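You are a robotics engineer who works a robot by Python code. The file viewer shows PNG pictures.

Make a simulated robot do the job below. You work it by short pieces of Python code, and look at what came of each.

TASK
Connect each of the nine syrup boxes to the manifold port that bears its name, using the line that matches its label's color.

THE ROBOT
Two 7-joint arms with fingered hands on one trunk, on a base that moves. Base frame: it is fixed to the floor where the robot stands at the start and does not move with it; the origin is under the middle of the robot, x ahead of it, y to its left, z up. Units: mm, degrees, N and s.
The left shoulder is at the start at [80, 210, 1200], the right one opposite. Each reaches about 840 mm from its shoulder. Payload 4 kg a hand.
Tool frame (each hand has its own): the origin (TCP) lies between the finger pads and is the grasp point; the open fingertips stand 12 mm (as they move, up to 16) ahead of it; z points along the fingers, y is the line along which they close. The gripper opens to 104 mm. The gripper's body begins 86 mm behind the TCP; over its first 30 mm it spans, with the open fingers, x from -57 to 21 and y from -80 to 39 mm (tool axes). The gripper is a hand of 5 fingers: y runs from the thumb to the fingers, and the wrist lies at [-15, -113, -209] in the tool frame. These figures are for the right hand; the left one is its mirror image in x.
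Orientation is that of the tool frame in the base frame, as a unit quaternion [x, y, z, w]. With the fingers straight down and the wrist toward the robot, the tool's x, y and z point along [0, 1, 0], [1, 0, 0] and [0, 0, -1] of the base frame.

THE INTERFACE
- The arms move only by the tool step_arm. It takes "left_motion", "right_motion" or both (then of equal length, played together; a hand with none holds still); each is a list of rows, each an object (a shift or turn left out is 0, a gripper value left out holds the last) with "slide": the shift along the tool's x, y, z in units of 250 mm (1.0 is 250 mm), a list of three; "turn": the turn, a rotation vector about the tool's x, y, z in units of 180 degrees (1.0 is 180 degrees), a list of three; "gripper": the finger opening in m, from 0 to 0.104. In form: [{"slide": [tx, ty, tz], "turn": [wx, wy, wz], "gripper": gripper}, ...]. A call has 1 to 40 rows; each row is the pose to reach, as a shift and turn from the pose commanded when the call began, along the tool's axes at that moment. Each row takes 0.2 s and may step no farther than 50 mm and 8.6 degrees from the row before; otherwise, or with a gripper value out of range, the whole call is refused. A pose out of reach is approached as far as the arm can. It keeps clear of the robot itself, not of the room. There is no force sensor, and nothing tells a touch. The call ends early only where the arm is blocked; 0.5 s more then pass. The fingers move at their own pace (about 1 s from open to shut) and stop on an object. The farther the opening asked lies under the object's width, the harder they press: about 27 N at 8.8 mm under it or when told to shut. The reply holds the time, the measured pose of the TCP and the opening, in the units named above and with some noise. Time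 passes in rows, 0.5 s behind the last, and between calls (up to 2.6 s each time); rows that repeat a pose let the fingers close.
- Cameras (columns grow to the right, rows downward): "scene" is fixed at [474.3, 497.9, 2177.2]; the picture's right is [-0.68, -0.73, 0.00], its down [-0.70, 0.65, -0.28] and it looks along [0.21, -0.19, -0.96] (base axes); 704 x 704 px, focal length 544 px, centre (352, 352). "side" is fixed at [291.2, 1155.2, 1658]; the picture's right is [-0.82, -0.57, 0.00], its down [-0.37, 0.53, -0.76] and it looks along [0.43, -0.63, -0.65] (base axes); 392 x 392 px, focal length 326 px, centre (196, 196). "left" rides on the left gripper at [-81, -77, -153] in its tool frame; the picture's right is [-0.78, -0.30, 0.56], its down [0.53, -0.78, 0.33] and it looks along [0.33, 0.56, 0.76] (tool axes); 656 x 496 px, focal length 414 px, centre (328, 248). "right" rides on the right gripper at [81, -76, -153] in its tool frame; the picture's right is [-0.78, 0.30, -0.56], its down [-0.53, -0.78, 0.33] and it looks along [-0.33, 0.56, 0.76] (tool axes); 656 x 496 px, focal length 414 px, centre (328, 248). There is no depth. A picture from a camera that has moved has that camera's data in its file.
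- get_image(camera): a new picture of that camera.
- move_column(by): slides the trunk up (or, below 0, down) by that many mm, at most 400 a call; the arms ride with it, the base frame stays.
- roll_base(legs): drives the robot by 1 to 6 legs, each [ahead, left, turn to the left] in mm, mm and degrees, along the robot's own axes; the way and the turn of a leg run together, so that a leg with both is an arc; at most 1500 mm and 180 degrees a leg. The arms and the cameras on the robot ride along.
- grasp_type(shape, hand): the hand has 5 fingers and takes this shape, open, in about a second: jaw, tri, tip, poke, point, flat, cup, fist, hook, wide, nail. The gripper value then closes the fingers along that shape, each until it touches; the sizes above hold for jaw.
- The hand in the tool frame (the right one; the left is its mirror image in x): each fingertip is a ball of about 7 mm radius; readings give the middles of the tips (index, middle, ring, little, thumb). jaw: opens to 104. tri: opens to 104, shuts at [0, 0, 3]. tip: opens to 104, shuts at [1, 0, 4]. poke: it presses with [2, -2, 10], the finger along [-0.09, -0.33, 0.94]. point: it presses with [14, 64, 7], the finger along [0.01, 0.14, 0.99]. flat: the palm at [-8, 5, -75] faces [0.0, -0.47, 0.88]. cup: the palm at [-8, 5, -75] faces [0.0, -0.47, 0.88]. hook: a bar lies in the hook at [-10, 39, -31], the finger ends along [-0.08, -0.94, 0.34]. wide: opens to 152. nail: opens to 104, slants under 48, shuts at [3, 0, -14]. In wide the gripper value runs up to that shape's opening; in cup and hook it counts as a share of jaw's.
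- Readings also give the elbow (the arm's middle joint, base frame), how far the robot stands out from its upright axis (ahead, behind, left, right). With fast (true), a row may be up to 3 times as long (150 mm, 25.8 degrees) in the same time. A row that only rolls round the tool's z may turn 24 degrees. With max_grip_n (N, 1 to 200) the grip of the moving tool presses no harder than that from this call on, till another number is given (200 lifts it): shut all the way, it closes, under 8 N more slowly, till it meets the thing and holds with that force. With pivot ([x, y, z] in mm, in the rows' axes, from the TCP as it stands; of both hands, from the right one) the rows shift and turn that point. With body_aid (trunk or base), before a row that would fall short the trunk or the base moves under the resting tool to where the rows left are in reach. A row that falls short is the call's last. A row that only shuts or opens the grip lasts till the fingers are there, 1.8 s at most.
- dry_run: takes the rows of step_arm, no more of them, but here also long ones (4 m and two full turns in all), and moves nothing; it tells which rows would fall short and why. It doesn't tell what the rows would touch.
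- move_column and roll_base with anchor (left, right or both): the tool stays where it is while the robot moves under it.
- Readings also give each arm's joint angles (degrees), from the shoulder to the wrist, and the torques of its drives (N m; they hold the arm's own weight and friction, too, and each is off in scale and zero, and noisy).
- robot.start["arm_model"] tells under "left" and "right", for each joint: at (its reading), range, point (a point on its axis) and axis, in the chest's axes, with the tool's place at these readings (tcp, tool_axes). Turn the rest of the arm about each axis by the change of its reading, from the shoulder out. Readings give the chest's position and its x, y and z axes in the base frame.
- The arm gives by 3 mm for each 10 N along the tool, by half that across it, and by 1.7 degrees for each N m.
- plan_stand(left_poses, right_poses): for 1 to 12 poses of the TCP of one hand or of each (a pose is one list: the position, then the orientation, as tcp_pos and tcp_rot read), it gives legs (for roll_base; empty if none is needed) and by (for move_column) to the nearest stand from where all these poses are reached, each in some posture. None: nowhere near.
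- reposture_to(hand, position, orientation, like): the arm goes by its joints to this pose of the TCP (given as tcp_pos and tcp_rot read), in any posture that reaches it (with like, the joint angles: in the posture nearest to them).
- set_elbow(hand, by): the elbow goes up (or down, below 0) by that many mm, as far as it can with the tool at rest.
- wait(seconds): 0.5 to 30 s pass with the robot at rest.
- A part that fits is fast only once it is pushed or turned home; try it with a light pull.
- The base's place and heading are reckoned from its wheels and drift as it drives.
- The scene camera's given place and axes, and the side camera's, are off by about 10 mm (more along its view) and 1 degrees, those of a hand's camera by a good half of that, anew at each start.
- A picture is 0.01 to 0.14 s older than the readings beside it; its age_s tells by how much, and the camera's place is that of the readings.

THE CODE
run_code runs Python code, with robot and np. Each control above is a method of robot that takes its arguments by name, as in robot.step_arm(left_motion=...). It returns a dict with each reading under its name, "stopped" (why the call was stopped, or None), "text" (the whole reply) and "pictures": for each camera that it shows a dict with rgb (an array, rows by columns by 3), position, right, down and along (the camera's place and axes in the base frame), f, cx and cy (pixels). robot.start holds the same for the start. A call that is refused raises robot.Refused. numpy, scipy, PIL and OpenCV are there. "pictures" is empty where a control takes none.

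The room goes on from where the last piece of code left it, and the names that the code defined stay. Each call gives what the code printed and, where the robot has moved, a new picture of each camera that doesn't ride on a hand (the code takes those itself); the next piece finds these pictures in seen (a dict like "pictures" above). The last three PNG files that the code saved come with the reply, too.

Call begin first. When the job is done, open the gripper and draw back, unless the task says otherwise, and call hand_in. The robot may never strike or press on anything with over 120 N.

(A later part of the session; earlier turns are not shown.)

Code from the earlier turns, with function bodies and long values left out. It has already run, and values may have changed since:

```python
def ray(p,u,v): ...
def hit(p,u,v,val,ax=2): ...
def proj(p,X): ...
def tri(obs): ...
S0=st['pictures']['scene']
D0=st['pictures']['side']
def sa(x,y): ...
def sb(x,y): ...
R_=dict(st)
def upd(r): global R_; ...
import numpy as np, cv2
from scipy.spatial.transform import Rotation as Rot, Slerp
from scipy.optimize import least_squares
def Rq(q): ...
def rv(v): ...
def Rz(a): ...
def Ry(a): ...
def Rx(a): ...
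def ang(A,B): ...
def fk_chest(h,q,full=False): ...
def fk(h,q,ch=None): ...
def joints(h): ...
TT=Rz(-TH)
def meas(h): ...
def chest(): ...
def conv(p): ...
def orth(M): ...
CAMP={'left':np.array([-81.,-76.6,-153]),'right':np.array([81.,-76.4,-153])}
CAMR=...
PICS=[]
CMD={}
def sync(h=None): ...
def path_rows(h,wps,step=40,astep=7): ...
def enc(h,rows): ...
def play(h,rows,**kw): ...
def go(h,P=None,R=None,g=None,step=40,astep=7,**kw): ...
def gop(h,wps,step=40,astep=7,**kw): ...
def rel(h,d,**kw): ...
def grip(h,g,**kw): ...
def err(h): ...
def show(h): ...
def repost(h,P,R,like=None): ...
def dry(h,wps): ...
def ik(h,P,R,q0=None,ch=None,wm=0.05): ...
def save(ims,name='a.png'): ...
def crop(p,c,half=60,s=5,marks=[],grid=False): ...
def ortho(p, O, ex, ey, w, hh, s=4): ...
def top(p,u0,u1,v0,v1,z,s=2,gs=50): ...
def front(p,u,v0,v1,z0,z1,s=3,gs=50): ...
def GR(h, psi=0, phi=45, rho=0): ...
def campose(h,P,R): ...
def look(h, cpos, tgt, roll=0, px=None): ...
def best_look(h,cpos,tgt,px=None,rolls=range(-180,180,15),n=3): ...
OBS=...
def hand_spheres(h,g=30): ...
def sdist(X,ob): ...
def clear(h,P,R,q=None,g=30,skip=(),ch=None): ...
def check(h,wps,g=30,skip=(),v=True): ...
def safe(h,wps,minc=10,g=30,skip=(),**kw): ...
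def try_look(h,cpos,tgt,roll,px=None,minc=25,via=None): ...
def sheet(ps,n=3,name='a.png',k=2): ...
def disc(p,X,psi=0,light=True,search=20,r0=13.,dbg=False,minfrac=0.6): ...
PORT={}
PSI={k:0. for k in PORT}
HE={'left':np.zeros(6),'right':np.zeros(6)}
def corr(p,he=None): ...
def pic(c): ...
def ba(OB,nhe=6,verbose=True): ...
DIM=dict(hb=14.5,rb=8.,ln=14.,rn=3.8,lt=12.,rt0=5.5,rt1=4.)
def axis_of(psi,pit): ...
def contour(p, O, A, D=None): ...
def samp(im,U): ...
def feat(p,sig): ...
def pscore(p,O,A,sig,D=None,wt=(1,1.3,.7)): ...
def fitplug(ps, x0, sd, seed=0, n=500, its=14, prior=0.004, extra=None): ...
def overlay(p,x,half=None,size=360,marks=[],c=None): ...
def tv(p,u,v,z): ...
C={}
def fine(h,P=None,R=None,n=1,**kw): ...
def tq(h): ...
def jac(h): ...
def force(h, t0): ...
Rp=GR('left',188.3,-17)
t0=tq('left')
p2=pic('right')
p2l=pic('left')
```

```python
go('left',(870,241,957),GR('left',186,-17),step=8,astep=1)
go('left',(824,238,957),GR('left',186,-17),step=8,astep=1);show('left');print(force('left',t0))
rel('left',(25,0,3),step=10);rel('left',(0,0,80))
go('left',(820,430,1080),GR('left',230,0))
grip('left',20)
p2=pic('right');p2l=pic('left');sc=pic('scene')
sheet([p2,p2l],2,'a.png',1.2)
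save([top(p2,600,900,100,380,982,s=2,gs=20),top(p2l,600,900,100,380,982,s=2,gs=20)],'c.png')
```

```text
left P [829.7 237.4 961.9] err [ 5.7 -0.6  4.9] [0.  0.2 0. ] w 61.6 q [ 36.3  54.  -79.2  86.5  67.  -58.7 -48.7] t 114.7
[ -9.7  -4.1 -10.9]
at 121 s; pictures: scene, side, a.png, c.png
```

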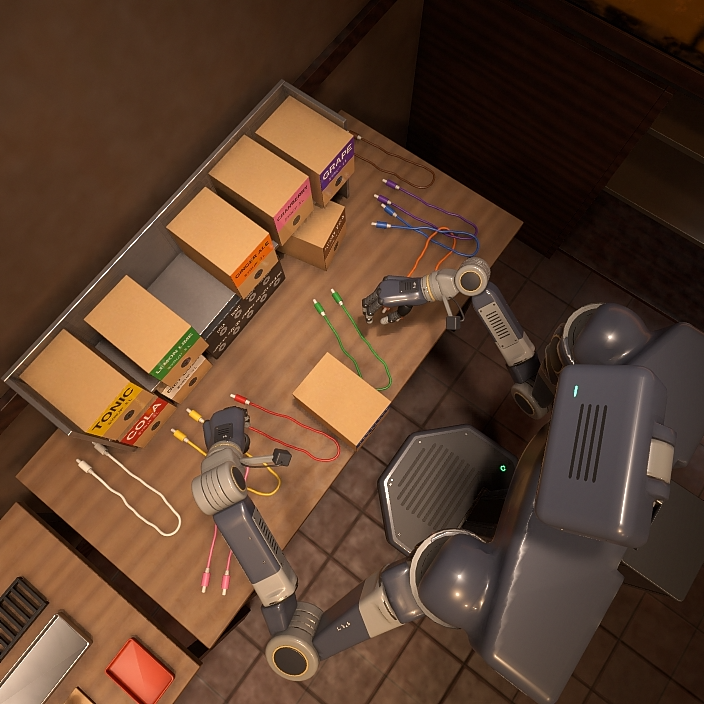

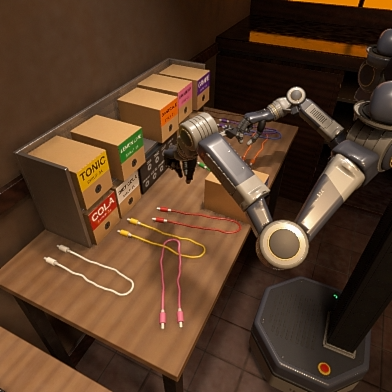

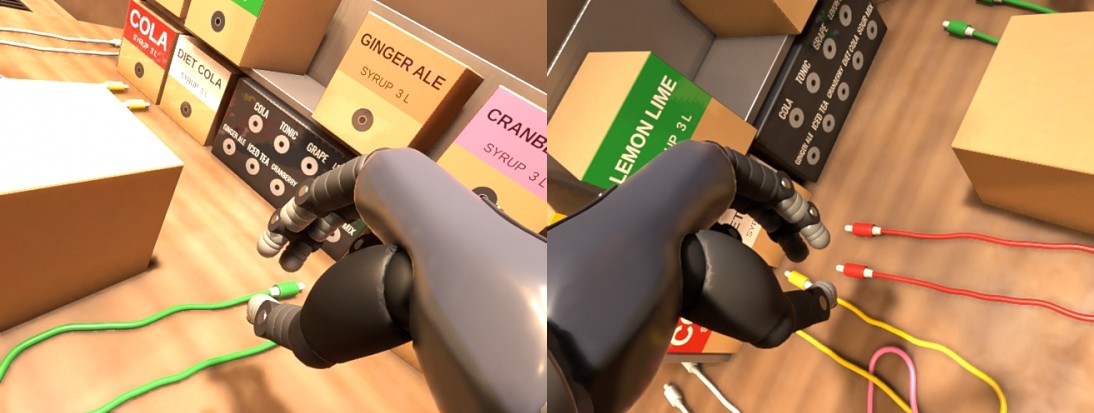

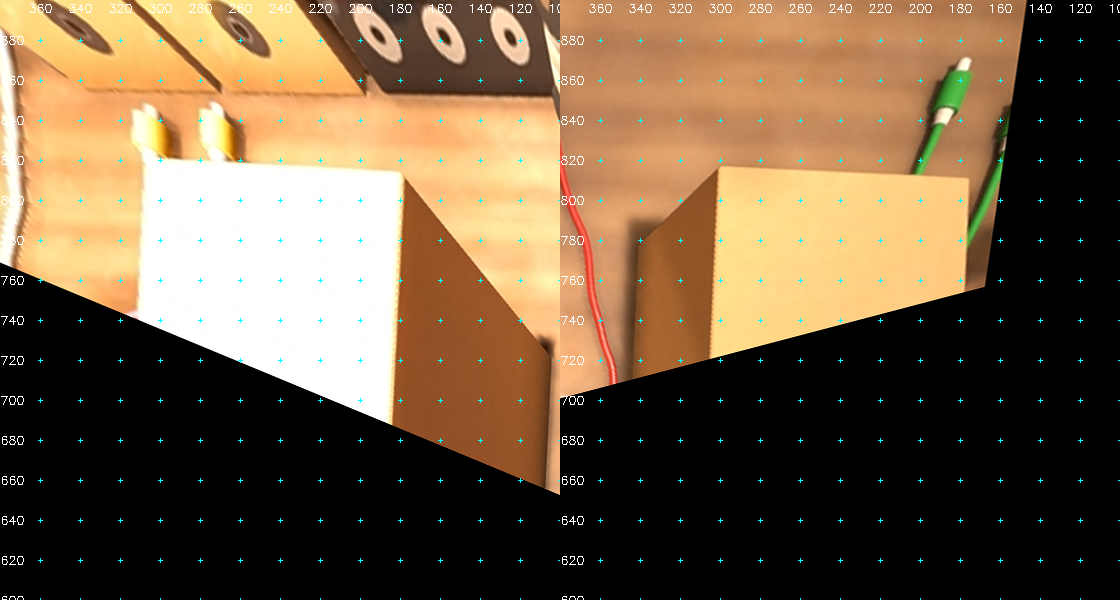

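```python
OBS['sour']=((720,243,916),(95,62,66),-2.5)
OBS['tea']=((986+95*np.cos(np.radians(17)),-84+95*np.sin(np.radians(17)),916),(95,62,66),17)
OBS['wallL']=((1150,622,1000),(105,8,160),0);OBS['wallR']=((1150,-245,1000),(105,8,160),0)
upd(robot.grasp_type(shape='tip',hand='left'));grip('left',36)
Rg=GR('left',13,45)
print(check('left',[((900,430,1060),Rg),((925,427,900),Rg)],g=36))
print(dry('left',[((900,430,1060),Rg),((925,427,900),Rg)]))
for q0 in([30,50,-20,70,30,-40,-40],[0,40,30,80,-50,-70,100],[40,70,-60,90,90,-80,-100]):
    for P,R in(((925,427,858),Rg),((1035,545,885),GR('left',0,45))):
        q,e,m=ik('left',np.array(P,float),R,q0);print(q,round(e,1),round(m),fk('left',q)[2][3],clear('left',np.array(P,float),R,q,skip=('table',)))
```

```text
check left clear (-7.9, 'sour', 16, array([925., 427., 900.])) margin 35 ikerr 0.0 qend [-44.8  37.1  54.5  58.8 -83.9 -61.6 136.6]
(-7.9, 34.61465362212603, 0.015624019349786657)
every row is in reach
left fingertips at the last pose, as now bent (base frame): [[832.0, 604.0, 898.0], [804.0, 561.0, 927.0], [790.0, 552.0, 922.0], [778.0, 546.0, 919.0], [851.0, 558.0, 898.0]]
[-40.8  35.7  51.2  50.2 -85.9 -59.5 145.1] 0.0 27 [ 500.3  284.2 1049.7] (-38.8, 'sour', 17)
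[-12.3  50.5  56.   32.2 -95.5 -32.2 126.4] 0.0 30 [ 600.9  340.5 1100.9] (-1.5, 'rack', 0)
[-31.8  31.5  29.7  50.2 -72.6 -65.9 146.4] 0.0 26 [ 500.7  320.7 1035.6] (-38.8, 'sour', 17)
[ -7.3  46.7  34.3  32.2 -77.6 -37.5 126.9] 0.0 30 [ 589.1  366.7 1082.8] (-1.5, 'rack', 0)
[   9.2   65.7 -122.3   50.2   36.8  -80.5 -169.1] 0.0 3 [ 656.   466.  1186.4] (-38.8, 'sour', 17)
[  15.3   73.7 -147.    37.3   44.   -44.9 -172. ] 15.9 0 [ 663.7  492.8 1232.3] (-1.5, 'rack', 0)
at 124 s; pictures: scene, side
```

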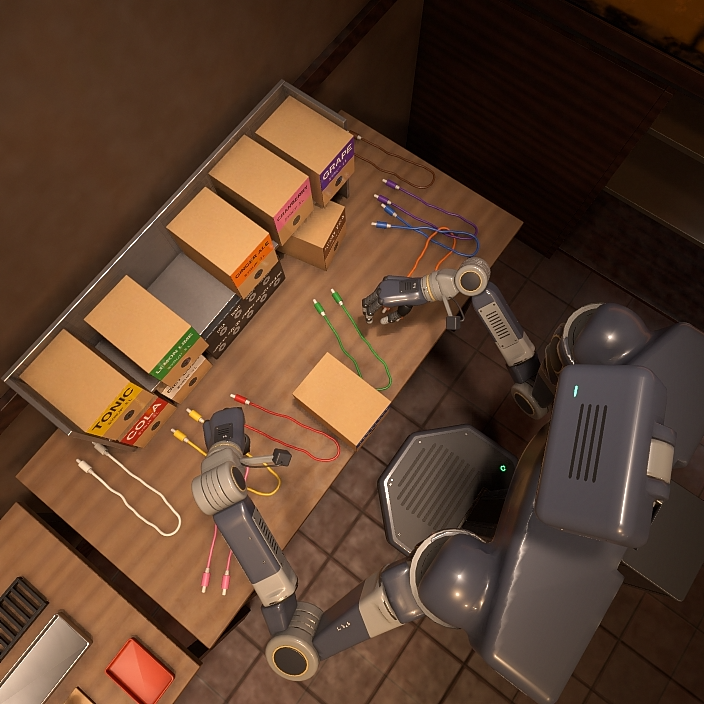

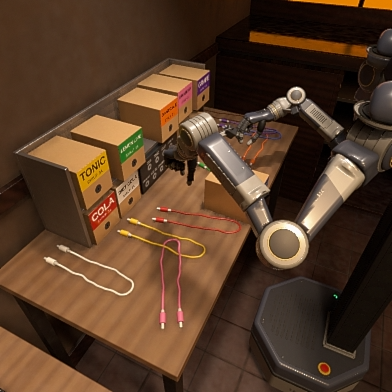

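```python
lib9=r'''
OFF=np.zeros(3);FIXC={}
def meas(h): return TT@np.array(R_[h+'_tcp_pos'],float)+OFF,TT@Rq(R_[h+'_tcp_rot'])
def chest(): return TT@np.array(R_['chest position'])+OFF,TT@np.array(R_['chest axes']).T
def conv(p):
    q=dict(p)
    for k in('position','right','down','along'): q[k]=TT@np.array(p[k],float)
    q['position']=q['position']+OFF
    return q
def pic(c):
    p=conv(robot.get_image(camera=c)['pictures'][c]);p['cam']=c;p['id']=len(PICS);p=corr(p)
    if c in HE:
        cc,C=p['raw'];R=C@CAMR[c].T;p['tool']=(cc-R@CAMP[c],R)
    elif c in FIXC: p.update(FIXC[c])
    PICS.append(p);return p
def repost(h,P,R,like=None):
    kw={} if like is None else {'like':[float(x) for x in like]}
    r=upd(robot.reposture_to(hand=h,position=(TT.T@(np.array(P,float)-OFF)).tolist(),orientation=Rot.from_matrix(TT.T@R).as_quat().tolist(),**kw))
    sync(h);return r
def xf(p,Q,t):
    q={k:v for k,v in p.items() if isinstance(k,str)};q['position']=Q@p['position']+t
    for k in('right','down','along'):q[k]=Q@p[k]
    if 'raw' in p:q['raw']=(Q@p['raw'][0]+t,Q@p['raw'][1])
    if 'tool' in p:q['tool']=(Q@p['tool'][0]+t,Q@p['tool'][1])
    return q
def discs(p,keys=None,search=15):
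    out={}
    for k in keys or PORT:
        d=disc(p,PORT[k],PSI[k],k[0]=='m',search=search,r0=12.8 if k[0]=='m' else 13.)
        if d:out[k]=d
    return out
def register(ps,keys=None,search=18,apply=True,sd=(10,10,1.5,1.)):
    global TT,OFF
    ob=[(p,k,d['px']) for p in ps for k,d in discs(p,keys,search).items()]
    if len(ob)<3: print('register: too few',len(ob));return
    c=np.mean([PORT[k] for _,k,_ in ob],0)
    def T(x): Q=Rz(x[3]);return Q,c-Q@c+x[:3]
    def f(x):
        Q,t=T(x);return np.r_[np.concatenate([proj(p,Q.T@(PORT[k]-t))-px for p,k,px in ob]),x/np.array(sd)]
    s=least_squares(f,np.zeros(4),loss='soft_l1');res=np.linalg.norm(s.fun[:-4].reshape(-1,2),axis=1)
    print('register',np.round(s.x,2),'n',len(ob),'res med %.1f max %.1f'%(np.median(res),res.max()),[k for (_,k,_),r in zip(ob,res) if r>3])
    if apply:
        Q,t=T(s.x);TT=Q@TT;OFF=Q@OFF+t
        for h in CMD:CMD[h]=(Q@CMD[h][0]+t,Q@CMD[h][1])
        for p in ps:p.update(xf(p,Q,t))
    return s.x
def drive(u,v,head=0,z=None):
    c,C=chest();a=np.degrees(np.arctan2(C[1,0],C[0,0]));d=Rz(-a)@(np.array([u,v,c[2]])-c)
    legs=[[float(d[0]),float(d[1]),0]]+([[0,0,float(head-a)]] if abs(head-a)>2 else [])
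    r=upd(robot.roll_base(legs=legs))
    if z is not None and abs(z-chest()[0][2])>8: r=upd(robot.move_column(by=float(z-chest()[0][2])))
    sync();c,C=chest();print('chest',c,round(np.degrees(np.arctan2(C[1,0],C[0,0])),1));return r
'''
exec(lib9);open('lib.py','a').write(lib9)
# calibrate fixed cameras on known points
def pnp(p,pairs):
    C0=orth(np.array([p['right'],p['down'],p['along']]).T);c0=p['position']
    def mk(x):
        q=dict(p);q['position']=c0+x[:3];q['right'],q['down'],q['along']=(C0@rv(x[3:])).T;return q
    f=lambda x:np.r_[np.concatenate([proj(mk(x),X)-np.array(px) for X,px in pairs])/0.5,x/np.array([15,15,20,1.5,1.5,1.5])]
    s=least_squares(f,np.zeros(6),loss='soft_l1');print(s.x,np.abs(s.fun[:-6]).max()*.5);q=mk(s.x)
    return {k:q[k] for k in('position','right','down','along')}
A=lambda x,y:sa(x,y)[1:];B=lambda x,y:sb(x,y)[1:]
pairs=[(PORT['b_tonic'],(322,887),(294,566)),(PORT['b_cola'],(390,915),(322,675)),(PORT['b_diet'],(482,804),(392,602)),(PORT['b_lemon'],(464,755),(402,488)),(PORT['b_ginger'],(646,535),(511,382)),(PORT['b_cran'],(741,400),(557,329)),(PORT['b_grape'],(846,302),(610,292)),
(C['nl'][0],(757,846),(634,535)),(C['nr'][0],(822,723),(661,476)),(C['fr'][0],(649,640),(520,456)),((937,374.8,858),(600,848),(490,627))]
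FIXC['scene']=pnp(conv(S0),[(X,A(*a)) for X,a,b in pairs]+[((924.3,71.6,858),A(797,620)),(PORT['b_tea'],A(840,466))])
FIXC['side']=pnp(conv(D0),[(X,B(*b)) for X,a,b in pairs])
sc=pic('scene');save([top(sc,600,1250,-500,880,858,s=1.1,gs=50)])
```

```text
[-7.  -1.4 -4.9 -0.6 -0.7  1.1] 2.1826793739393224
[-14.9   9.2  -3.7  -0.4  -0.4  -0.1] 1.5844154052466024
at 124 s; pictures: a.png
```

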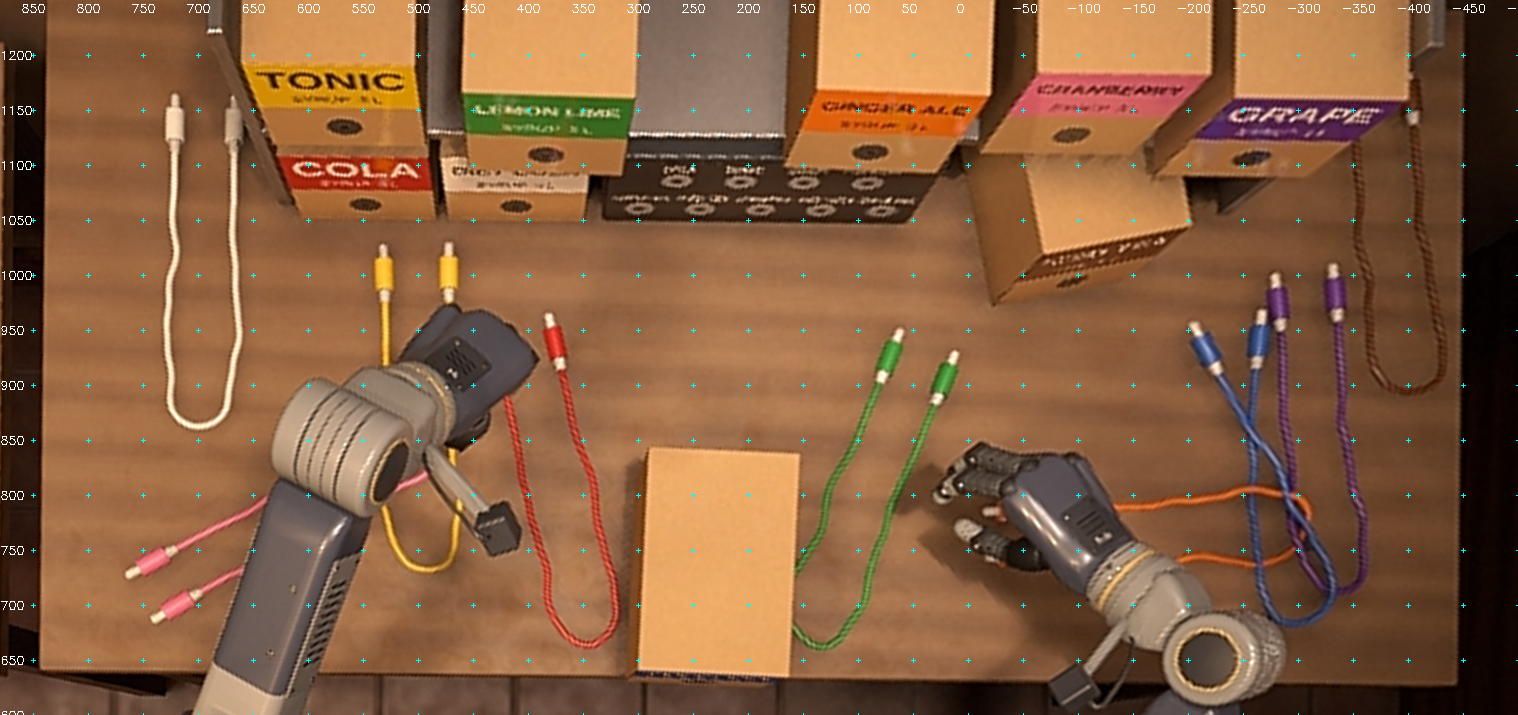

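```python
def ikbest(h,P,R,ch=None,skip=('table',)):
    o=[]
    for q0 in([-20,45,45,60,-70,-50,110],[30,50,-30,70,30,-60,0]):
        q,e,m=ik(h,np.array(P,float),R,q0,ch);o.append((e*10-min(m,40),q,e,m))
    _,q,e,m=min(o,key=lambda t:t[0]);return q,e,m,clear(h,np.array(P,float),R,q,skip=skip,ch=ch)
def stands(h,poses,cands):
    for c in cands:
        ch=(np.array(c[:3],float),Rz(c[3] if len(c)>3 else 0));print('stand',c)
        for P,R in poses:
            q,e,m,cl=ikbest(h,P,R,ch);print('   ',P,np.round(q).astype(int),'e',round(e,1),'m',round(m),cl,'elb',np.round(fk(h,q,ch)[2][3]).astype(int))
stands('right',[((925,427,858),GR('right',13,45)),((1030,545,885),GR('right',0,45)),((1030,411,885),GR('right',0,45)),((1030,193,884),GR('right',0,45)),((730,738,858),GR('right',120,45)),((900,720,858),GR('right',0,45))],[(380,680,1270),(380,780,1270),(380,600,1270)])
```

```text
stand (380, 680, 1270)
    (925, 427, 858) [ -3   2  -3  89 -43 -52 114] e 0.0 m 58 (78.4, 'sour', 12) elb [447 468 970]
    (1030, 545, 885) [-42  38  37  53 -75 -63 135] e 0.0 m 37 (3.5, 'rack', 0) elb [ 577  596 1025]
    (1030, 411, 885) [-36  34  51  65 -69 -48 116] e 0.0 m 56 (3.5, 'rack', 0) elb [ 575  575 1015]
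    (1030, 193, 884) [ -5  41  56  56 -47 -29  76] e 0.0 m 54 (3.5, 'rack', 0) elb [ 644  503 1037]
    (730, 738, 858) [-31  -3  14  94  51 -63 -10] e 0.0 m 52 (87.4, 'table2', 0) elb [425 456 972]
    (900, 720, 858) [-66  39  31  46 -75 -85 157] e 0.0 m 15 (77.1, 'table2', 15) elb [ 520  633 1025]
stand (380, 780, 1270)
    (925, 427, 858) [-31   4  47  88 -26 -39  87] e 0.0 m 59 (78.4, 'sour', 12) elb [458 587 970]
    (1030, 545, 885) [-28  30  27  63 -62 -59 124] e 0.0 m 48 (3.5, 'rack', 0) elb [ 572  642 1002]
    (1030, 411, 885) [-26  37  60  65 -62 -37  97] e 0.0 m 63 (3.5, 'rack', 0) elb [ 604  662 1025]
    (1030, 193, 884) [ 16  48  47  40 -38 -24  64] e 0.0 m 38 (3.5, 'rack', 0) elb [ 668  524 1061]
    (730, 738, 858) [-47  -7  47  95  60 -76 -21] e 0.0 m 39 (87.4, 'table2', 0) elb [411 542 974]
    (900, 720, 858) [-65  23  34  68 -68 -81 146] e 0.0 m 26 (77.1, 'table2', 15) elb [491 668 988]
stand (380, 600, 1270)
    (925, 427, 858) [-45   6  27  85 -51 -61 125] e 0.0 m 47 (78.4, 'sour', 12) elb [461 406 970]
    (1030, 545, 885) [-46  47  36  39 -82 -69 146] e 0.0 m 26 (3.5, 'rack', 0) elb [ 594  546 1053]
    (1030, 411, 885) [-39  35  40  59 -72 -59 128] e 0.0 m 44 (3.5, 'rack', 0) elb [ 572  501 1015]
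    (1030, 193, 884) [-21  39  62  63 -58 -33  89] e 0.0 m 61 (3.5, 'rack', 0) elb [ 620  471 1030]
    (730, 738, 858) [  6   4 -39  88  45 -51   4] e 0.0 m 59 (87.4, 'table2', 0) elb [462 377 970]
    (900, 720, 858) [-62  57  40  14 -90 -85 172] e 2.2 m 0 (77.1, 'table2', 15) elb [ 559  611 1094]
at 124 s; pictures: none, as the robot has not moved
```

```python
safe('right',[((760,-30,1150),None)]);safe('left',[((740,480,1200),GR('left',270,0))])
drive(370,720,0,1300)
upd(robot.grasp_type(shape='tip',hand='right'));grip('right',36)
Rg=GR('right',13,45)
safe('right',[((830,430,1100),Rg),((880,420,980),Rg)],g=36);show('right')
p1=pic('right');save([p1]);register([p1],apply=False)
```

```text
check right clear (132.1, 'sour', 0, array([ 759.4,   35.8, 1034.8])) margin 31 ikerr 0.0 qend [ 72.4  39.9 -47.8 114.1  78.4 -81.5 -11.7]
check left clear (168.1, 'sour', 0, array([ 800. ,  442.5, 1110. ])) margin 29 ikerr 0.0 qend [ 75.9  90.  -63.  116.8  78.5 -85.6  39. ]
chest [ 373.1  701.9 1301.2] 0.8
check right clear (70.8, 'sour', 12, array([880., 420., 980.])) margin 11 ikerr 0.0 qend [ 31.4  -2.4 -30.7 110.9 -32.3 -62.1  95.2]
right P [879.6 417.  980.6] err [-0.4 -3.   0.6] [0.2 0.2 0.3] w 38.4 q [ 36.   -2.5 -33.6 111.4 -30.7 -61.6  93.1] t 138.0
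register [-2.9 -3.  -0.6  0.1] n 11 res med 0.7 max 1.2 []
at 138 s; pictures: scene, side, a.png
```

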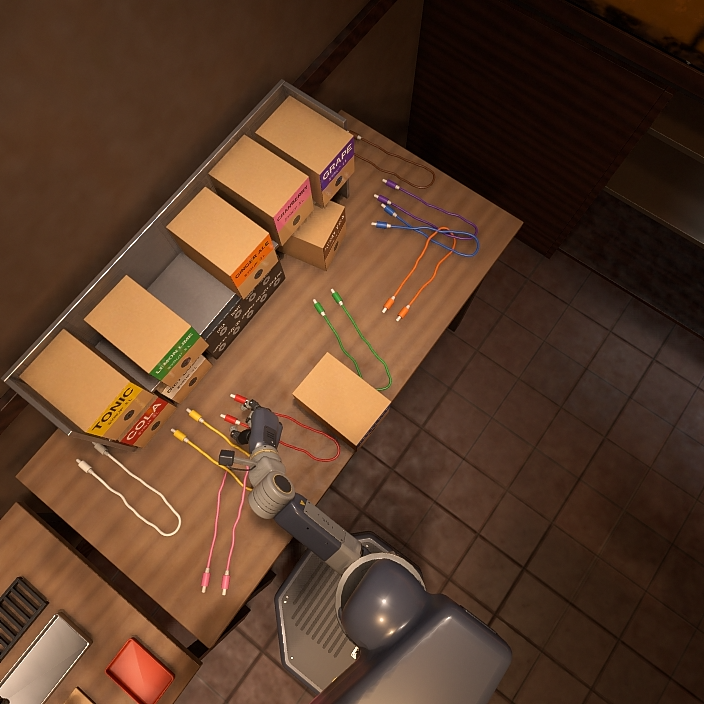

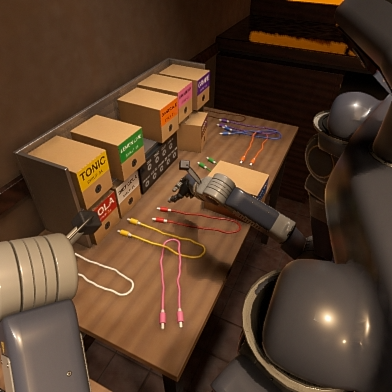

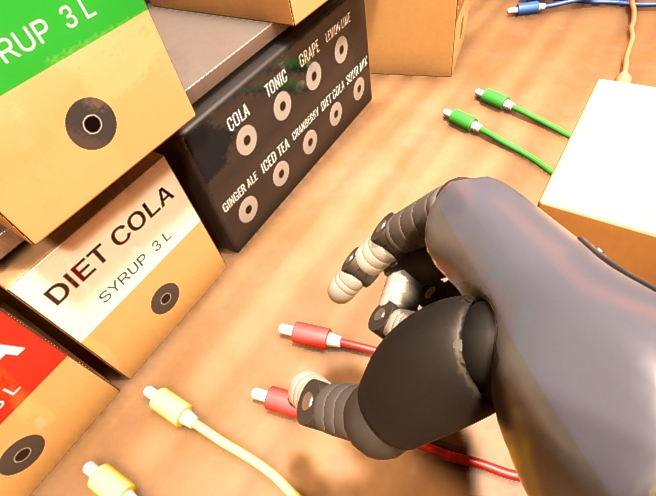

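```python
register([p1])
PINCH={'right':np.array([1,0,3.]),'left':np.array([-1,0,3.])}
def tcp_for(h,X,R): return np.array(X,float)-R@PINCH[h]
xr,s=fitplug([p1],(925,427,858,13,0),(5,5,.01,6,.01));print(xr,s)
Rg=GR('right',xr[3],45)
go('right',tcp_for('right',xr[:3],Rg)-Rg[:,2]*30+[0,0,20],Rg);fine('right');show('right')
p2=pic('right');xr,s=fitplug([p1,p2],xr,(3,3,.01,4,.01));print(xr,s)
def find_look(h,cpos,tgt,px=None,rolls=range(-180,180,15),minc=15,n=3,other=True):
    out=[]
    for ro in rolls:
        P,R=look(h,cpos,tgt,ro,px)
        if clear(h,P,R)[0]<minc: continue
        q,e,m=ik(h,P,R);c=clear(h,P,R,q)
        hh=handgap(h,P,R,q) if other else 99
        if e<1 and c[0]>=minc and hh>15: out.append((ang(R,CMD[h][1])-min(m,30)*3-min(c[0],40)-min(hh,50),ro,P,R,q,m,c,hh))
    out.sort(key=lambda t:t[0])
    for o in out[:n]: print(h,'roll',o[1],'P',o[2],'q',np.round(o[4]).astype(int),'m',round(o[5]),'turn',round(ang(o[3],CMD[h][1])),o[6],'gap',round(o[7]))
    return out
def body(h,P,R,q):
    S=hand_spheres(h);pts=fk(h,q)[2];A=np.array([pts[3]+(pts[5]-pts[3])*t for t in np.linspace(0,1,5)])
    return np.vstack([S[:,:3]@R.T+P,A]),np.r_[S[:,3],[62,52,48,48,52]]
def handgap(h,P,R,q):
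    o='left' if h=='right' else 'right';X,r=body(h,P,R,q);Y,s=body(o,*CMD[o],joints(o))
    return float((np.linalg.norm(X[:,None]-Y[None],axis=2)-r[:,None]-s[None]).min())
o=find_look('left',(930,780,990),(925,427,880))
save([overlay(p1,xr),overlay(p2,xr),p2['rgb']])
```

```text
register [-2.9 -3.  -0.6  0.1] n 11 res med 0.7 max 1.2 []
[924.6 425.5 858.   18.9   0. ] 0.3309306389539594
right P [902.5 420.2 901.4] err [0.7 2.5 0.8] [-0.2 -0.  -0.1] w 38.4 q [ 36.2  -2.9 -31.3  96.  -30.6 -43.9  94.7] t 139.6
[924.8 427.4 858.   13.6   0. ] 0.3531468798855862
left roll -135 P [855.6 610.6 949.7] q [ 12  25 -36  59  89 -66  75] m 49 turn 124 (34.7, 'table', 12) gap 128
left roll -150 P [861.2 605.1 967.1] q [ 15  26 -43  64  89 -64  96] m 51 turn 134 (55.9, 'table', 5) gap 123
left roll -165 P [871.2 600.2 982.5] q [ 15  28 -44  67  88 -65 116] m 50 turn 145 (72.3, 'table', 5) gap 120
at 140 s; pictures: scene, side, a.png
```

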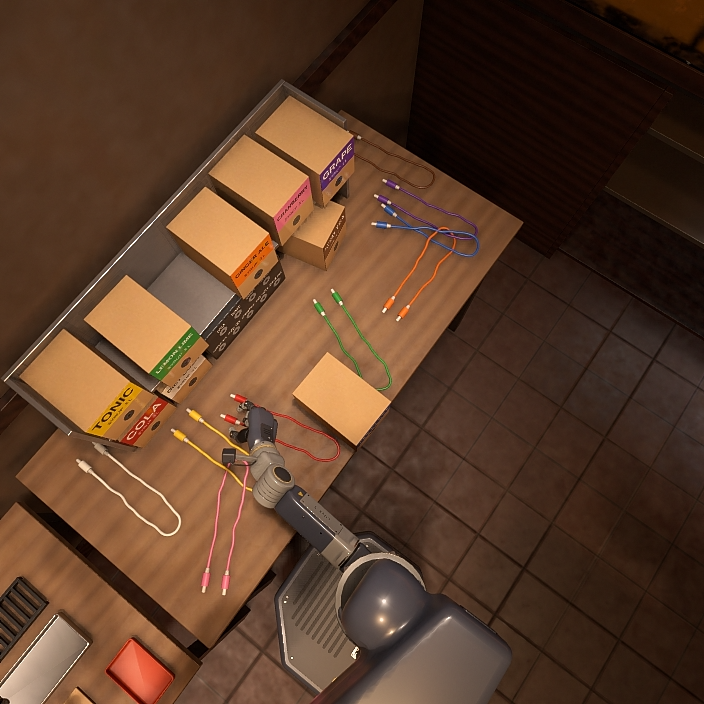

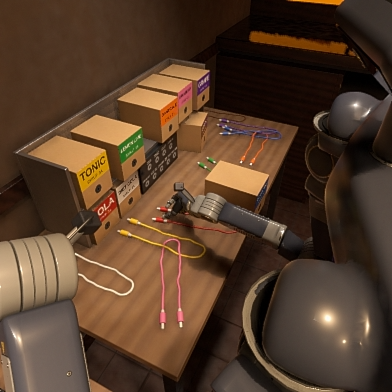

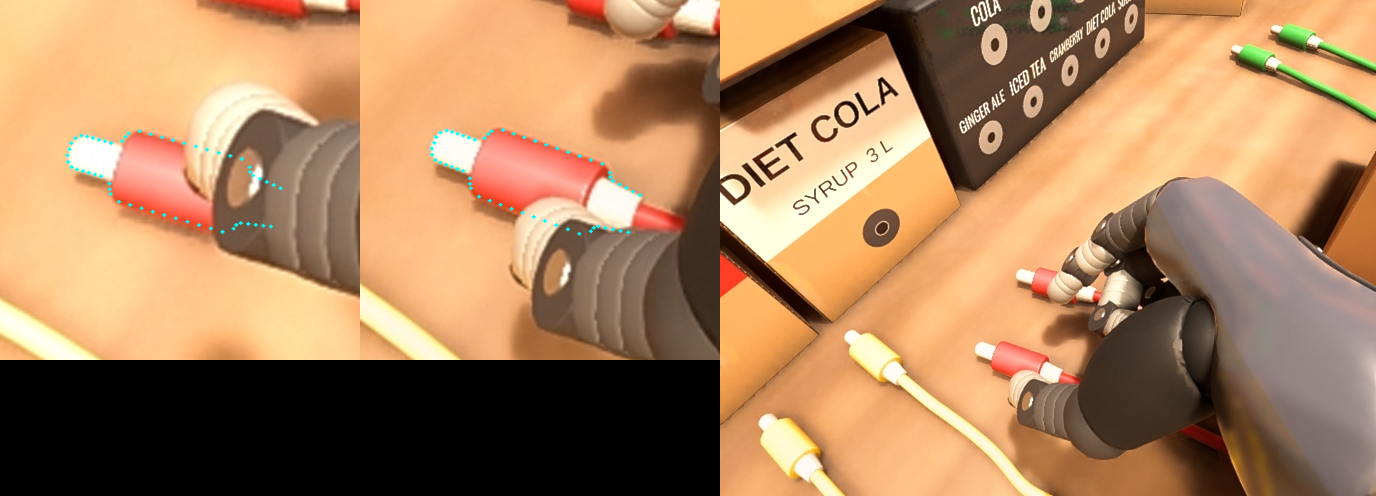

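```python
P,R=look('left',(930,820,990),(925,427,880),-150)
safe('left',[((800,760,1120),R),(P,R)]);show('left')
Rg=GR('right',xr[3],45)
fine('right',tcp_for('right',xr[:3],Rg)+[0,0,16],Rg,step=15);show('right')
pl=pic('left');p3=pic('right');save([pl,crop(pl,proj(pl,(880,430,900)),83,3)])
```

```text
check left clear (60.1, 'table', 5, array([861.4, 644.5, 972.2])) margin 28 ikerr 0.0 qend [ 24.7  26.7 -48.5  64.9  93.  -68.3  93.5]
left P [857.7 645.  972.9] err [-3.7  0.6  0.7] [-0.1 -0.2 -0.3] w 34.2 q [ 34.6  32.5 -68.9  66.6 105.2 -60.8  92.3] t 145.2
right P [925.7 426.  876. ] err [ 3.7 -0.8  0.6] [-0.2  0.   0.3] w 38.4 q [ 32.1   2.8 -35.1  86.8 -40.2 -47.9 112.7] t 146.8
at 147 s; pictures: scene, side, a.png
```

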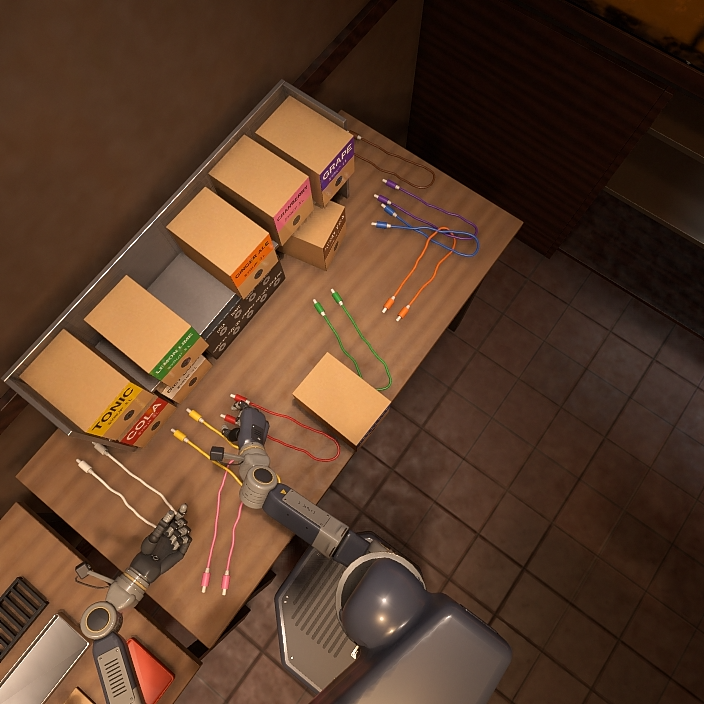

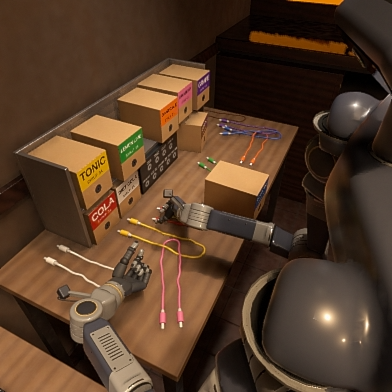

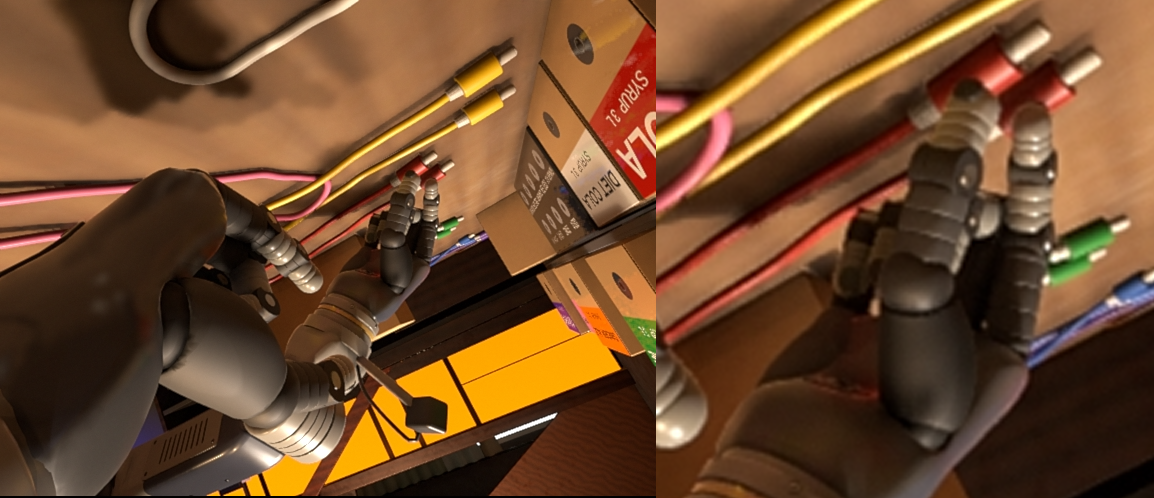

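```python
for i in range(4):
    upd(robot.wait(seconds=0.5));print(err('right'),chest()[0])
for i in range(3):
    fine('right');print('fine',err('right'),chest()[0]);upd(robot.wait(seconds=0.5));print('    ',err('right'),chest()[0])
for i in range(3):
    p=pic('right');print(p['tool'][0]-CMD['right'][0],p['age_s'])
```

```text
(array([ 1.8, -0.4, -0.6]), array([-0.2,  0. ,  0.3])) [ 369.2  695.4 1299. ]
(array([ 1.8, -0.4, -0.6]), array([-0.2,  0. ,  0.3])) [ 369.2  695.4 1299. ]
(array([ 1.9, -0.5, -0.5]), array([-0.2,  0. ,  0.3])) [ 369.2  695.4 1299. ]
(array([ 1.9, -0.5, -0.5]), array([-0.2,  0. ,  0.3])) [ 369.2  695.4 1299. ]
fine (array([-0.2,  1.1,  1.8]), array([ 0.2, -0.3, -0.1])) [ 369.2  695.6 1299. ]
     (array([-0.4,  1.3,  2. ]), array([ 0.2, -0.3, -0.1])) [ 369.2  695.6 1299. ]
fine (array([ 0.2,  0.2, -1.7]), array([-0.3,  0.2, -0.2])) [ 369.2  695.4 1299. ]
     (array([ 0.2,  0. , -1.6]), array([-0.3,  0.2, -0.2])) [ 369.1  695.5 1299. ]
fine (array([-0.2, -1.1,  0.3]), array([ 0.1, -0.2,  0.5])) [ 369.2  695.4 1299. ]
     (array([-0.1, -0.8,  0.2]), array([ 0.3, -0.2,  0.4])) [ 369.2  695.4 1299. ]
[ 0.4 -0.1  0.6] 0.103
[ 0.4 -0.1  0.6] 0.103
[ 0.4 -0.1  0.6] 0.103
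at 152 s; pictures: scene, side
```

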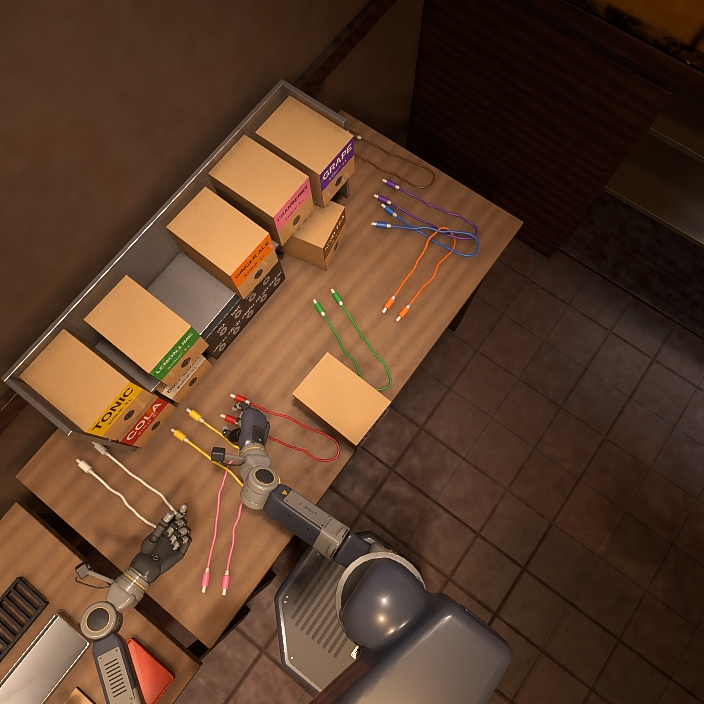

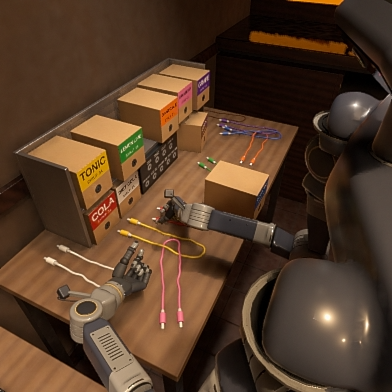

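```python
lib10=r'''
def blend(h,g=0.35,m=None):
    P,R=m or meas(h);P0,R0=CMD[h]
    CMD[h]=(P0+g*(P-P0),Rot.from_rotvec(g*Rot.from_matrix(R@R0.T).as_rotvec()).as_matrix()@R0)
def mv(h,P=None,R=None,g=None,gain=0.35,**kw):
    # free-air move; afterwards my idea of the commanded pose is pulled toward the reading
    r=go(h,P,R,g,**kw)
    if r['stopped']: raise RuntimeError('stopped '+str(r['stopped']))
    blend(h,gain);return r
def hpic(h,gain=0.3):
    p=pic(h);blend(h,gain,p['tool']);return p
def to_tool(p,x):
    P,R=p['tool'];return R.T@(np.array(x[:3])-P),R.T@axis_of(x[3],x[4])
def from_tool(P,R,t):
    a=R@t[1];return np.r_[P+R@t[0],np.degrees(np.arctan2(a[1],a[0])),np.degrees(np.arcsin(a[2]))]
'''
exec(lib10);open('lib.py','a').write(lib10)
p3=hpic('right');x3,s=fitplug([p3],xr,(2,2,.01,3,.01));print(x3,s)
xg=(x3+xr)/2;Rg=GR('right',xg[3],45);Pg=tcp_for('right',xg[:3]-axis_of(xg[3],0)*1.5,Rg)
mv('right',Pg+[0,0,6],Rg,step=6);show('right');t0=tq('right')
go('right',Pg,Rg,step=4);show('right');print(force('right',t0))
pa=pic('right');pla=pic('left')
r=grip('right',0);show('right');print(r['right_fingertips'],force('right',t0))
pb=pic('right');plb=pic('left')
xb,s=fitplug([pb],xg,(2,2,.01,4,2));print(xb,s,to_tool(pb,xb))
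save([overlay(pa,xg),overlay(pb,xb),overlay(pla,xg),overlay(plb,xb)])
```

```text
[924.2 428.2 858.   12.7   0. ] 0.45644369494517295
right P [919.6 428.4 865.4] err [-0.4  1.   0. ] [0.1 0.1 0.2] w 38.4 q [ 31.8   1.9 -34.9  85.5 -42.2 -46.6 115.4] t 153.0
right P [920.9 426.6 861.5] err [ 0.7 -0.2  2.1] [ 0.1 -0.   0.2] w 38.4 q [ 31.9   2.  -34.8  84.6 -42.7 -45.9 116. ] t 153.6
[ 0.2 -1.2 -0.4]
right P [920.9 426.5 861.4] err [ 0.6 -0.3  2. ] [0.2 0.1 0.3] w 13.6 q [ 31.9   2.  -34.8  84.6 -42.6 -45.9 116. ] t 155.5
[[0.5, 11.2, 3.2], [-9.2, -4.3, -49.0], [-24.9, -6.9, -57.8], [-36.1, -8.4, -62.4], [-0.5, -12.9, 2.8]] [-0.5 -0.5 -0.4]
[924.3 427.6 858.   15.6   0.5] 0.36788057743831243 (array([ 0.8, -0.2,  4.5]), array([ 0.7, -0. ,  0.7]))
at 156 s; pictures: scene, side, a.png
```

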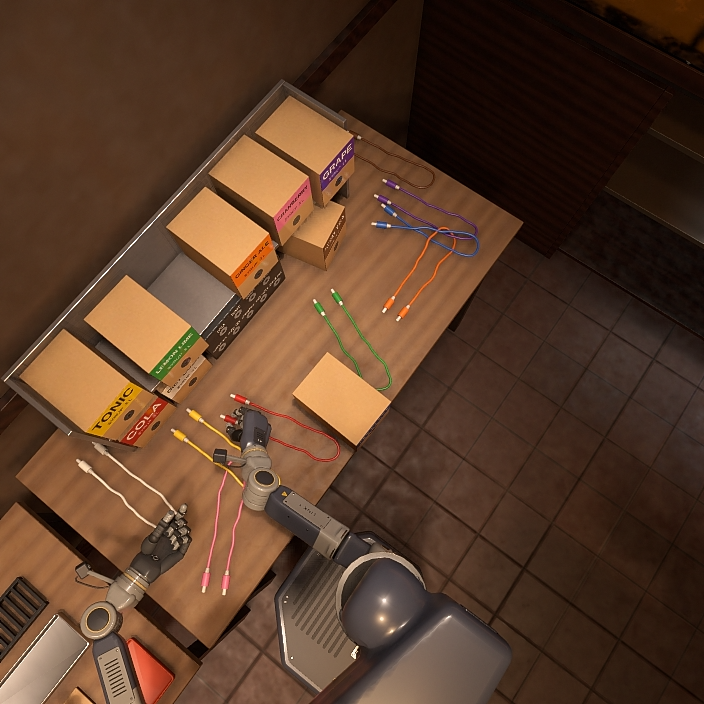

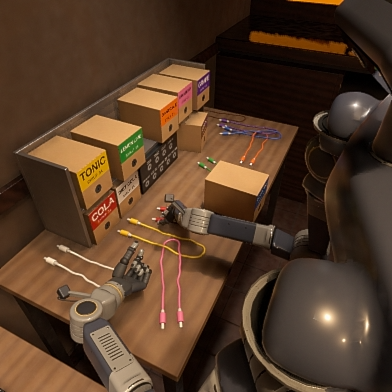

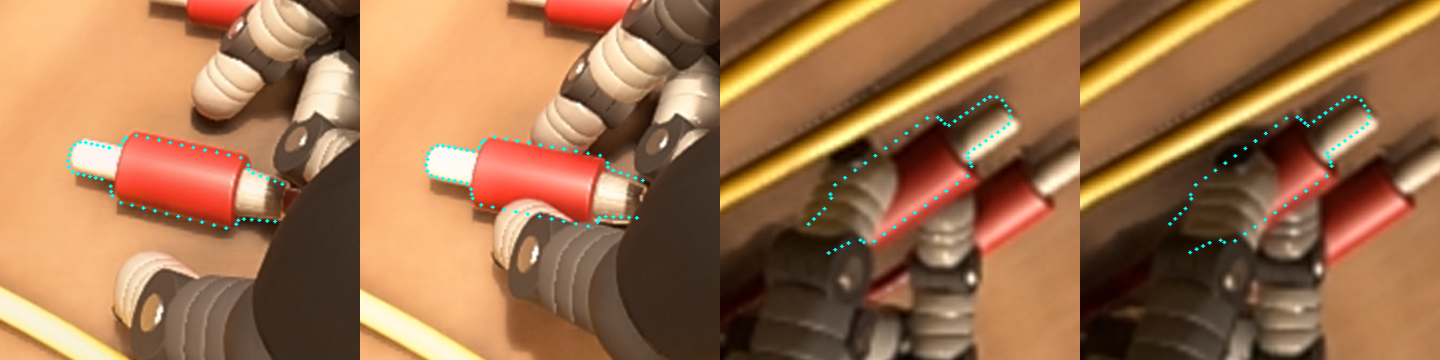

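```python
T0=to_tool(pb,xb)
mv('right',CMD['right'][0]+[0,0,35],step=10);show('right')
pc=hpic('right');plc=pic('left')
def fit_held(h,ps,T,sd=(1.5,1.5,1.5,4,5),ysd=0.3,y0=None):
    P,R=ps[0]['tool'];x0=from_tool(P,R,T);y0=T[0][1] if y0 is None else y0
    ex=lambda X,A:0.004*((((X[:,:3]-P)@R[:,1])-y0)/ysd)**2
    x,s=fitplug(ps,x0,sd,extra=ex);return x,s,to_tool(ps[0],x)
xc,s,T1=fit_held('right',[pc],T0);print(xc,s,T1,np.degrees(np.arctan2(T1[1][2],T1[1][0])),np.degrees(np.arcsin(T1[1][1])))
xl,s=fitplug([plc],xc,(3,.01,3,.01,4));print(xl,s)
print({k:d['X']-PORT[k] for k,d in discs(plc).items()})
save([overlay(pc,xc),overlay(plc,xc),overlay(plc,xl),cv2.resize(plc['rgb'],None,fx=.72,fy=.72)])
```

```text
right P [920.9 427.  895.6] err [0.4 0.1 0.8] [0.1 0.1 0.2] w 13.1 q [ 31.5   2.4 -34.4  90.8 -38.6 -50.9 110.3] t 156.8
[924.9 428.2 891.5  15.1   0.8] 0.4221752795314446 (array([ 0.3, -0.1,  5. ]), array([ 0.7, -0. ,  0.7])) 44.319911164163784 -1.5796126985391714
[924.1 428.2 893.8  15.1   3.9] 0.27560217552131316
{'m_cola': array([0. , 7.2, 4.1]), 'm_ginger': array([ 0. , 12.8,  4.6]), 'b_cola': array([0. , 0.2, 1.2]), 'b_diet': array([0. , 6.3, 3.2]), 'b_lemon': array([0. , 7.2, 1.4])}
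at 157 s; pictures: scene, side, a.png
```

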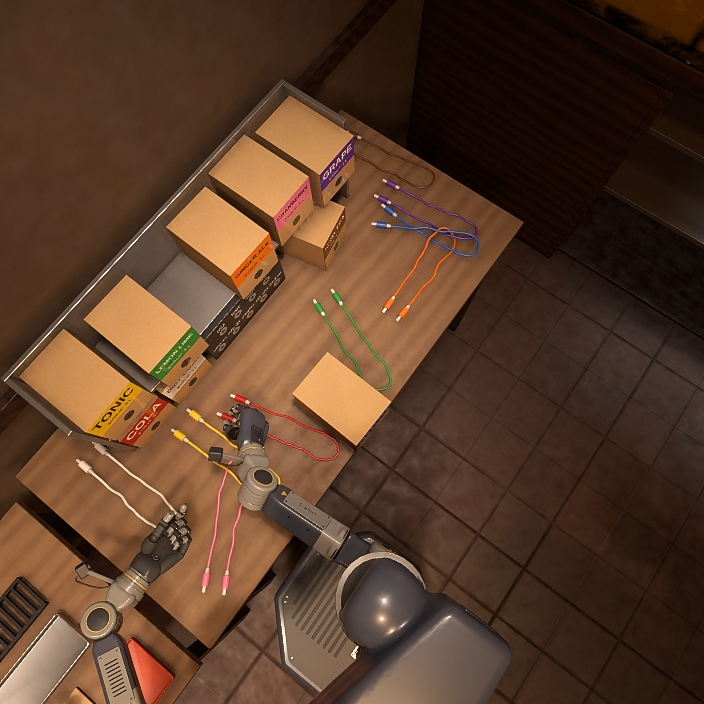

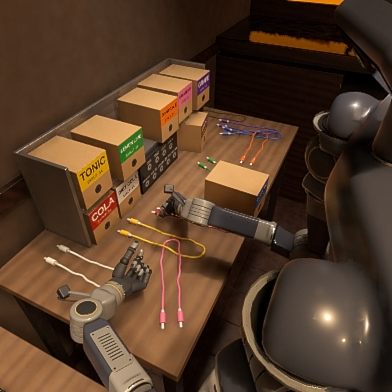

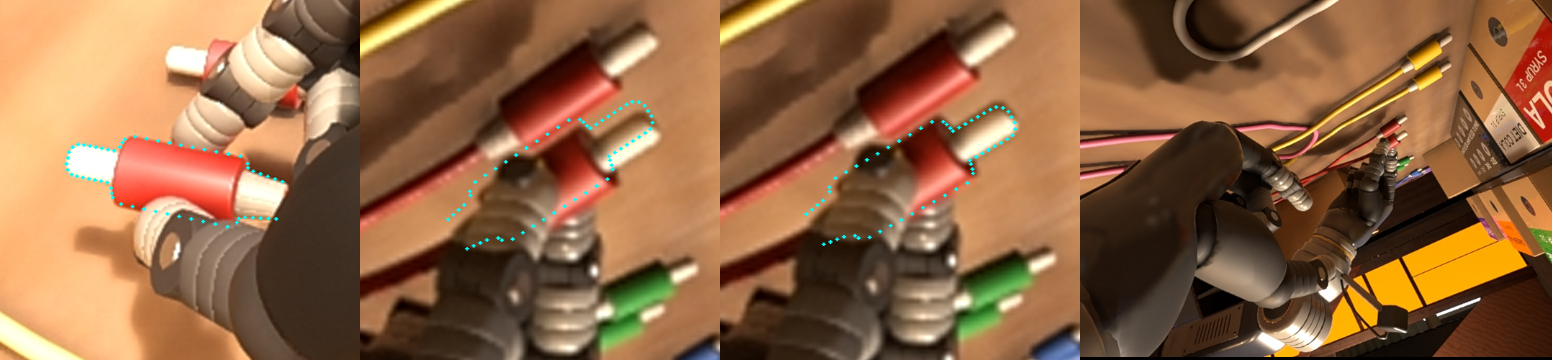

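```python
lib11=r'''
def hold_pose(h,T,center,psi,rho=0,pit=0):
    R=GR(h,psi,45,rho);a=axis_of(psi,pit);b=R@T[1];k=np.cross(b,a);n=np.linalg.norm(k)
    if n>1e-9:R=Rot.from_rotvec(k/n*np.arctan2(n,a@b)).as_matrix()@R
    return np.array(center,float)-R@T[0],R
def port_pose(h,T,k,d,rho=0):
    # nose tip d mm before the port's face
    return hold_pose(h,T,PORT[k]-axis_of(PSI[k],0)*(DIM['hb']+DIM['ln']+d),PSI[k],rho)
def free_ray(c,X,spheres,skip=()):
    S,r=spheres;d=X-c;L=np.linalg.norm(d);d=d/L;t=np.clip((S-c)@d,0,L);g=(np.linalg.norm(c+t[:,None]*d-S,axis=1)-r).min()
    Q=c+d*np.linspace(0,L-25,30)[:,None]
    return min(g,min(sdist(Q,ob).min() for n,ob in OBS.items() if n not in skip))
def find_view(h,X,psi=0,n=1500,top_=3,seed=0,dist=(240,400),minc=20,maxturn=180):
    o='left' if h=='right' else 'right';sp=body(o,*CMD[o],joints(o));own=campose(o,*CMD[o])[0]-X;own/=np.linalg.norm(own)
    rng=np.random.default_rng(seed);cand=[];nrm=-axis_of(psi,0)
    for i in range(n*4):
        d=rng.normal(size=3);d/=np.linalg.norm(d)
        if not(0.25<d@nrm<0.8) or d[2]<-0.1: continue
        a=np.degrees(np.arccos(d@own))
        if a<35: continue
        L=rng.uniform(*dist);c=X+d*L
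        if min(free_ray(c,X,sp),free_ray(c,X+nrm*14,sp))<3: continue
        for ro in rng.uniform(-180,180,4):
            P,R=look(h,c,X,ro);tn=ang(R,CMD[h][1])
            if tn>maxturn: continue
            cl=clear(h,P,R)[0]
            if cl<minc: continue
            S=hand_spheres(h);Y=S[:,:3]@R.T+P;gap=(np.linalg.norm(Y[:,None]-sp[0][None],axis=2)-S[:,3:4]-sp[1][None]).min()
            if gap<35: continue
            cand.append((L/np.sin(np.radians(min(a,90)))/4+tn*0.4-min(cl,40)*.5,P,R,c,a,L))
    cand.sort(key=lambda t:t[0]);out=[]
    for s,P,R,c,a,L in cand[:60]:
        q,e,m=ik(h,P,R)
        if e>1 or m<8: continue
        cl=clear(h,P,R,q);gp=handgap(h,P,R,q)
        if cl[0]<minc or gp<35: continue
        out.append((P,R));print('view cam',c,'ang',round(a),'L',round(L),'turn',round(ang(R,CMD[h][1])),'m',round(m),cl,'gap',round(gp))
        if len(out)>=top_:break
    return out
'''
exec(lib11);open('lib.py','a').write(lib11)
safe('left',[(CMD['left'][0]+[-30,210,90],None)])
P,R=port_pose('right',T1,'b_cola',12)
safe('right',[(CMD['right'][0]+[0,0,15],None),(P+[-30,0,25],R),(P,R)],minc=8,g=14,step=25);blend('right');mv('right',P,R);show('right')
vs=find_view('left',PORT['b_cola'])
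```

```text
check left clear (75.1, 'table', 5, array([856.4, 679.5, 987.2])) margin 29 ikerr 0.0 qend [ 67.5  44.3 -74.   76.5 114.3 -86.3  95.6]
check right clear (22.2, 'table', 1, array([1008.3,  545.6,  888.4])) margin 35 ikerr 0.0 qend [-45.5  38.1  48.6  52.7 -82.3 -58.9 136.7]
right P [1008.1  543.7  888.1] err [-0.1 -1.2 -0.2] [ 0.   0.  -0.1] w 15.0 q [ -1.   36.3 -43.6  53.9 -31.4 -81.7 151.8] t 162.4
at 162 s; pictures: scene, side
```

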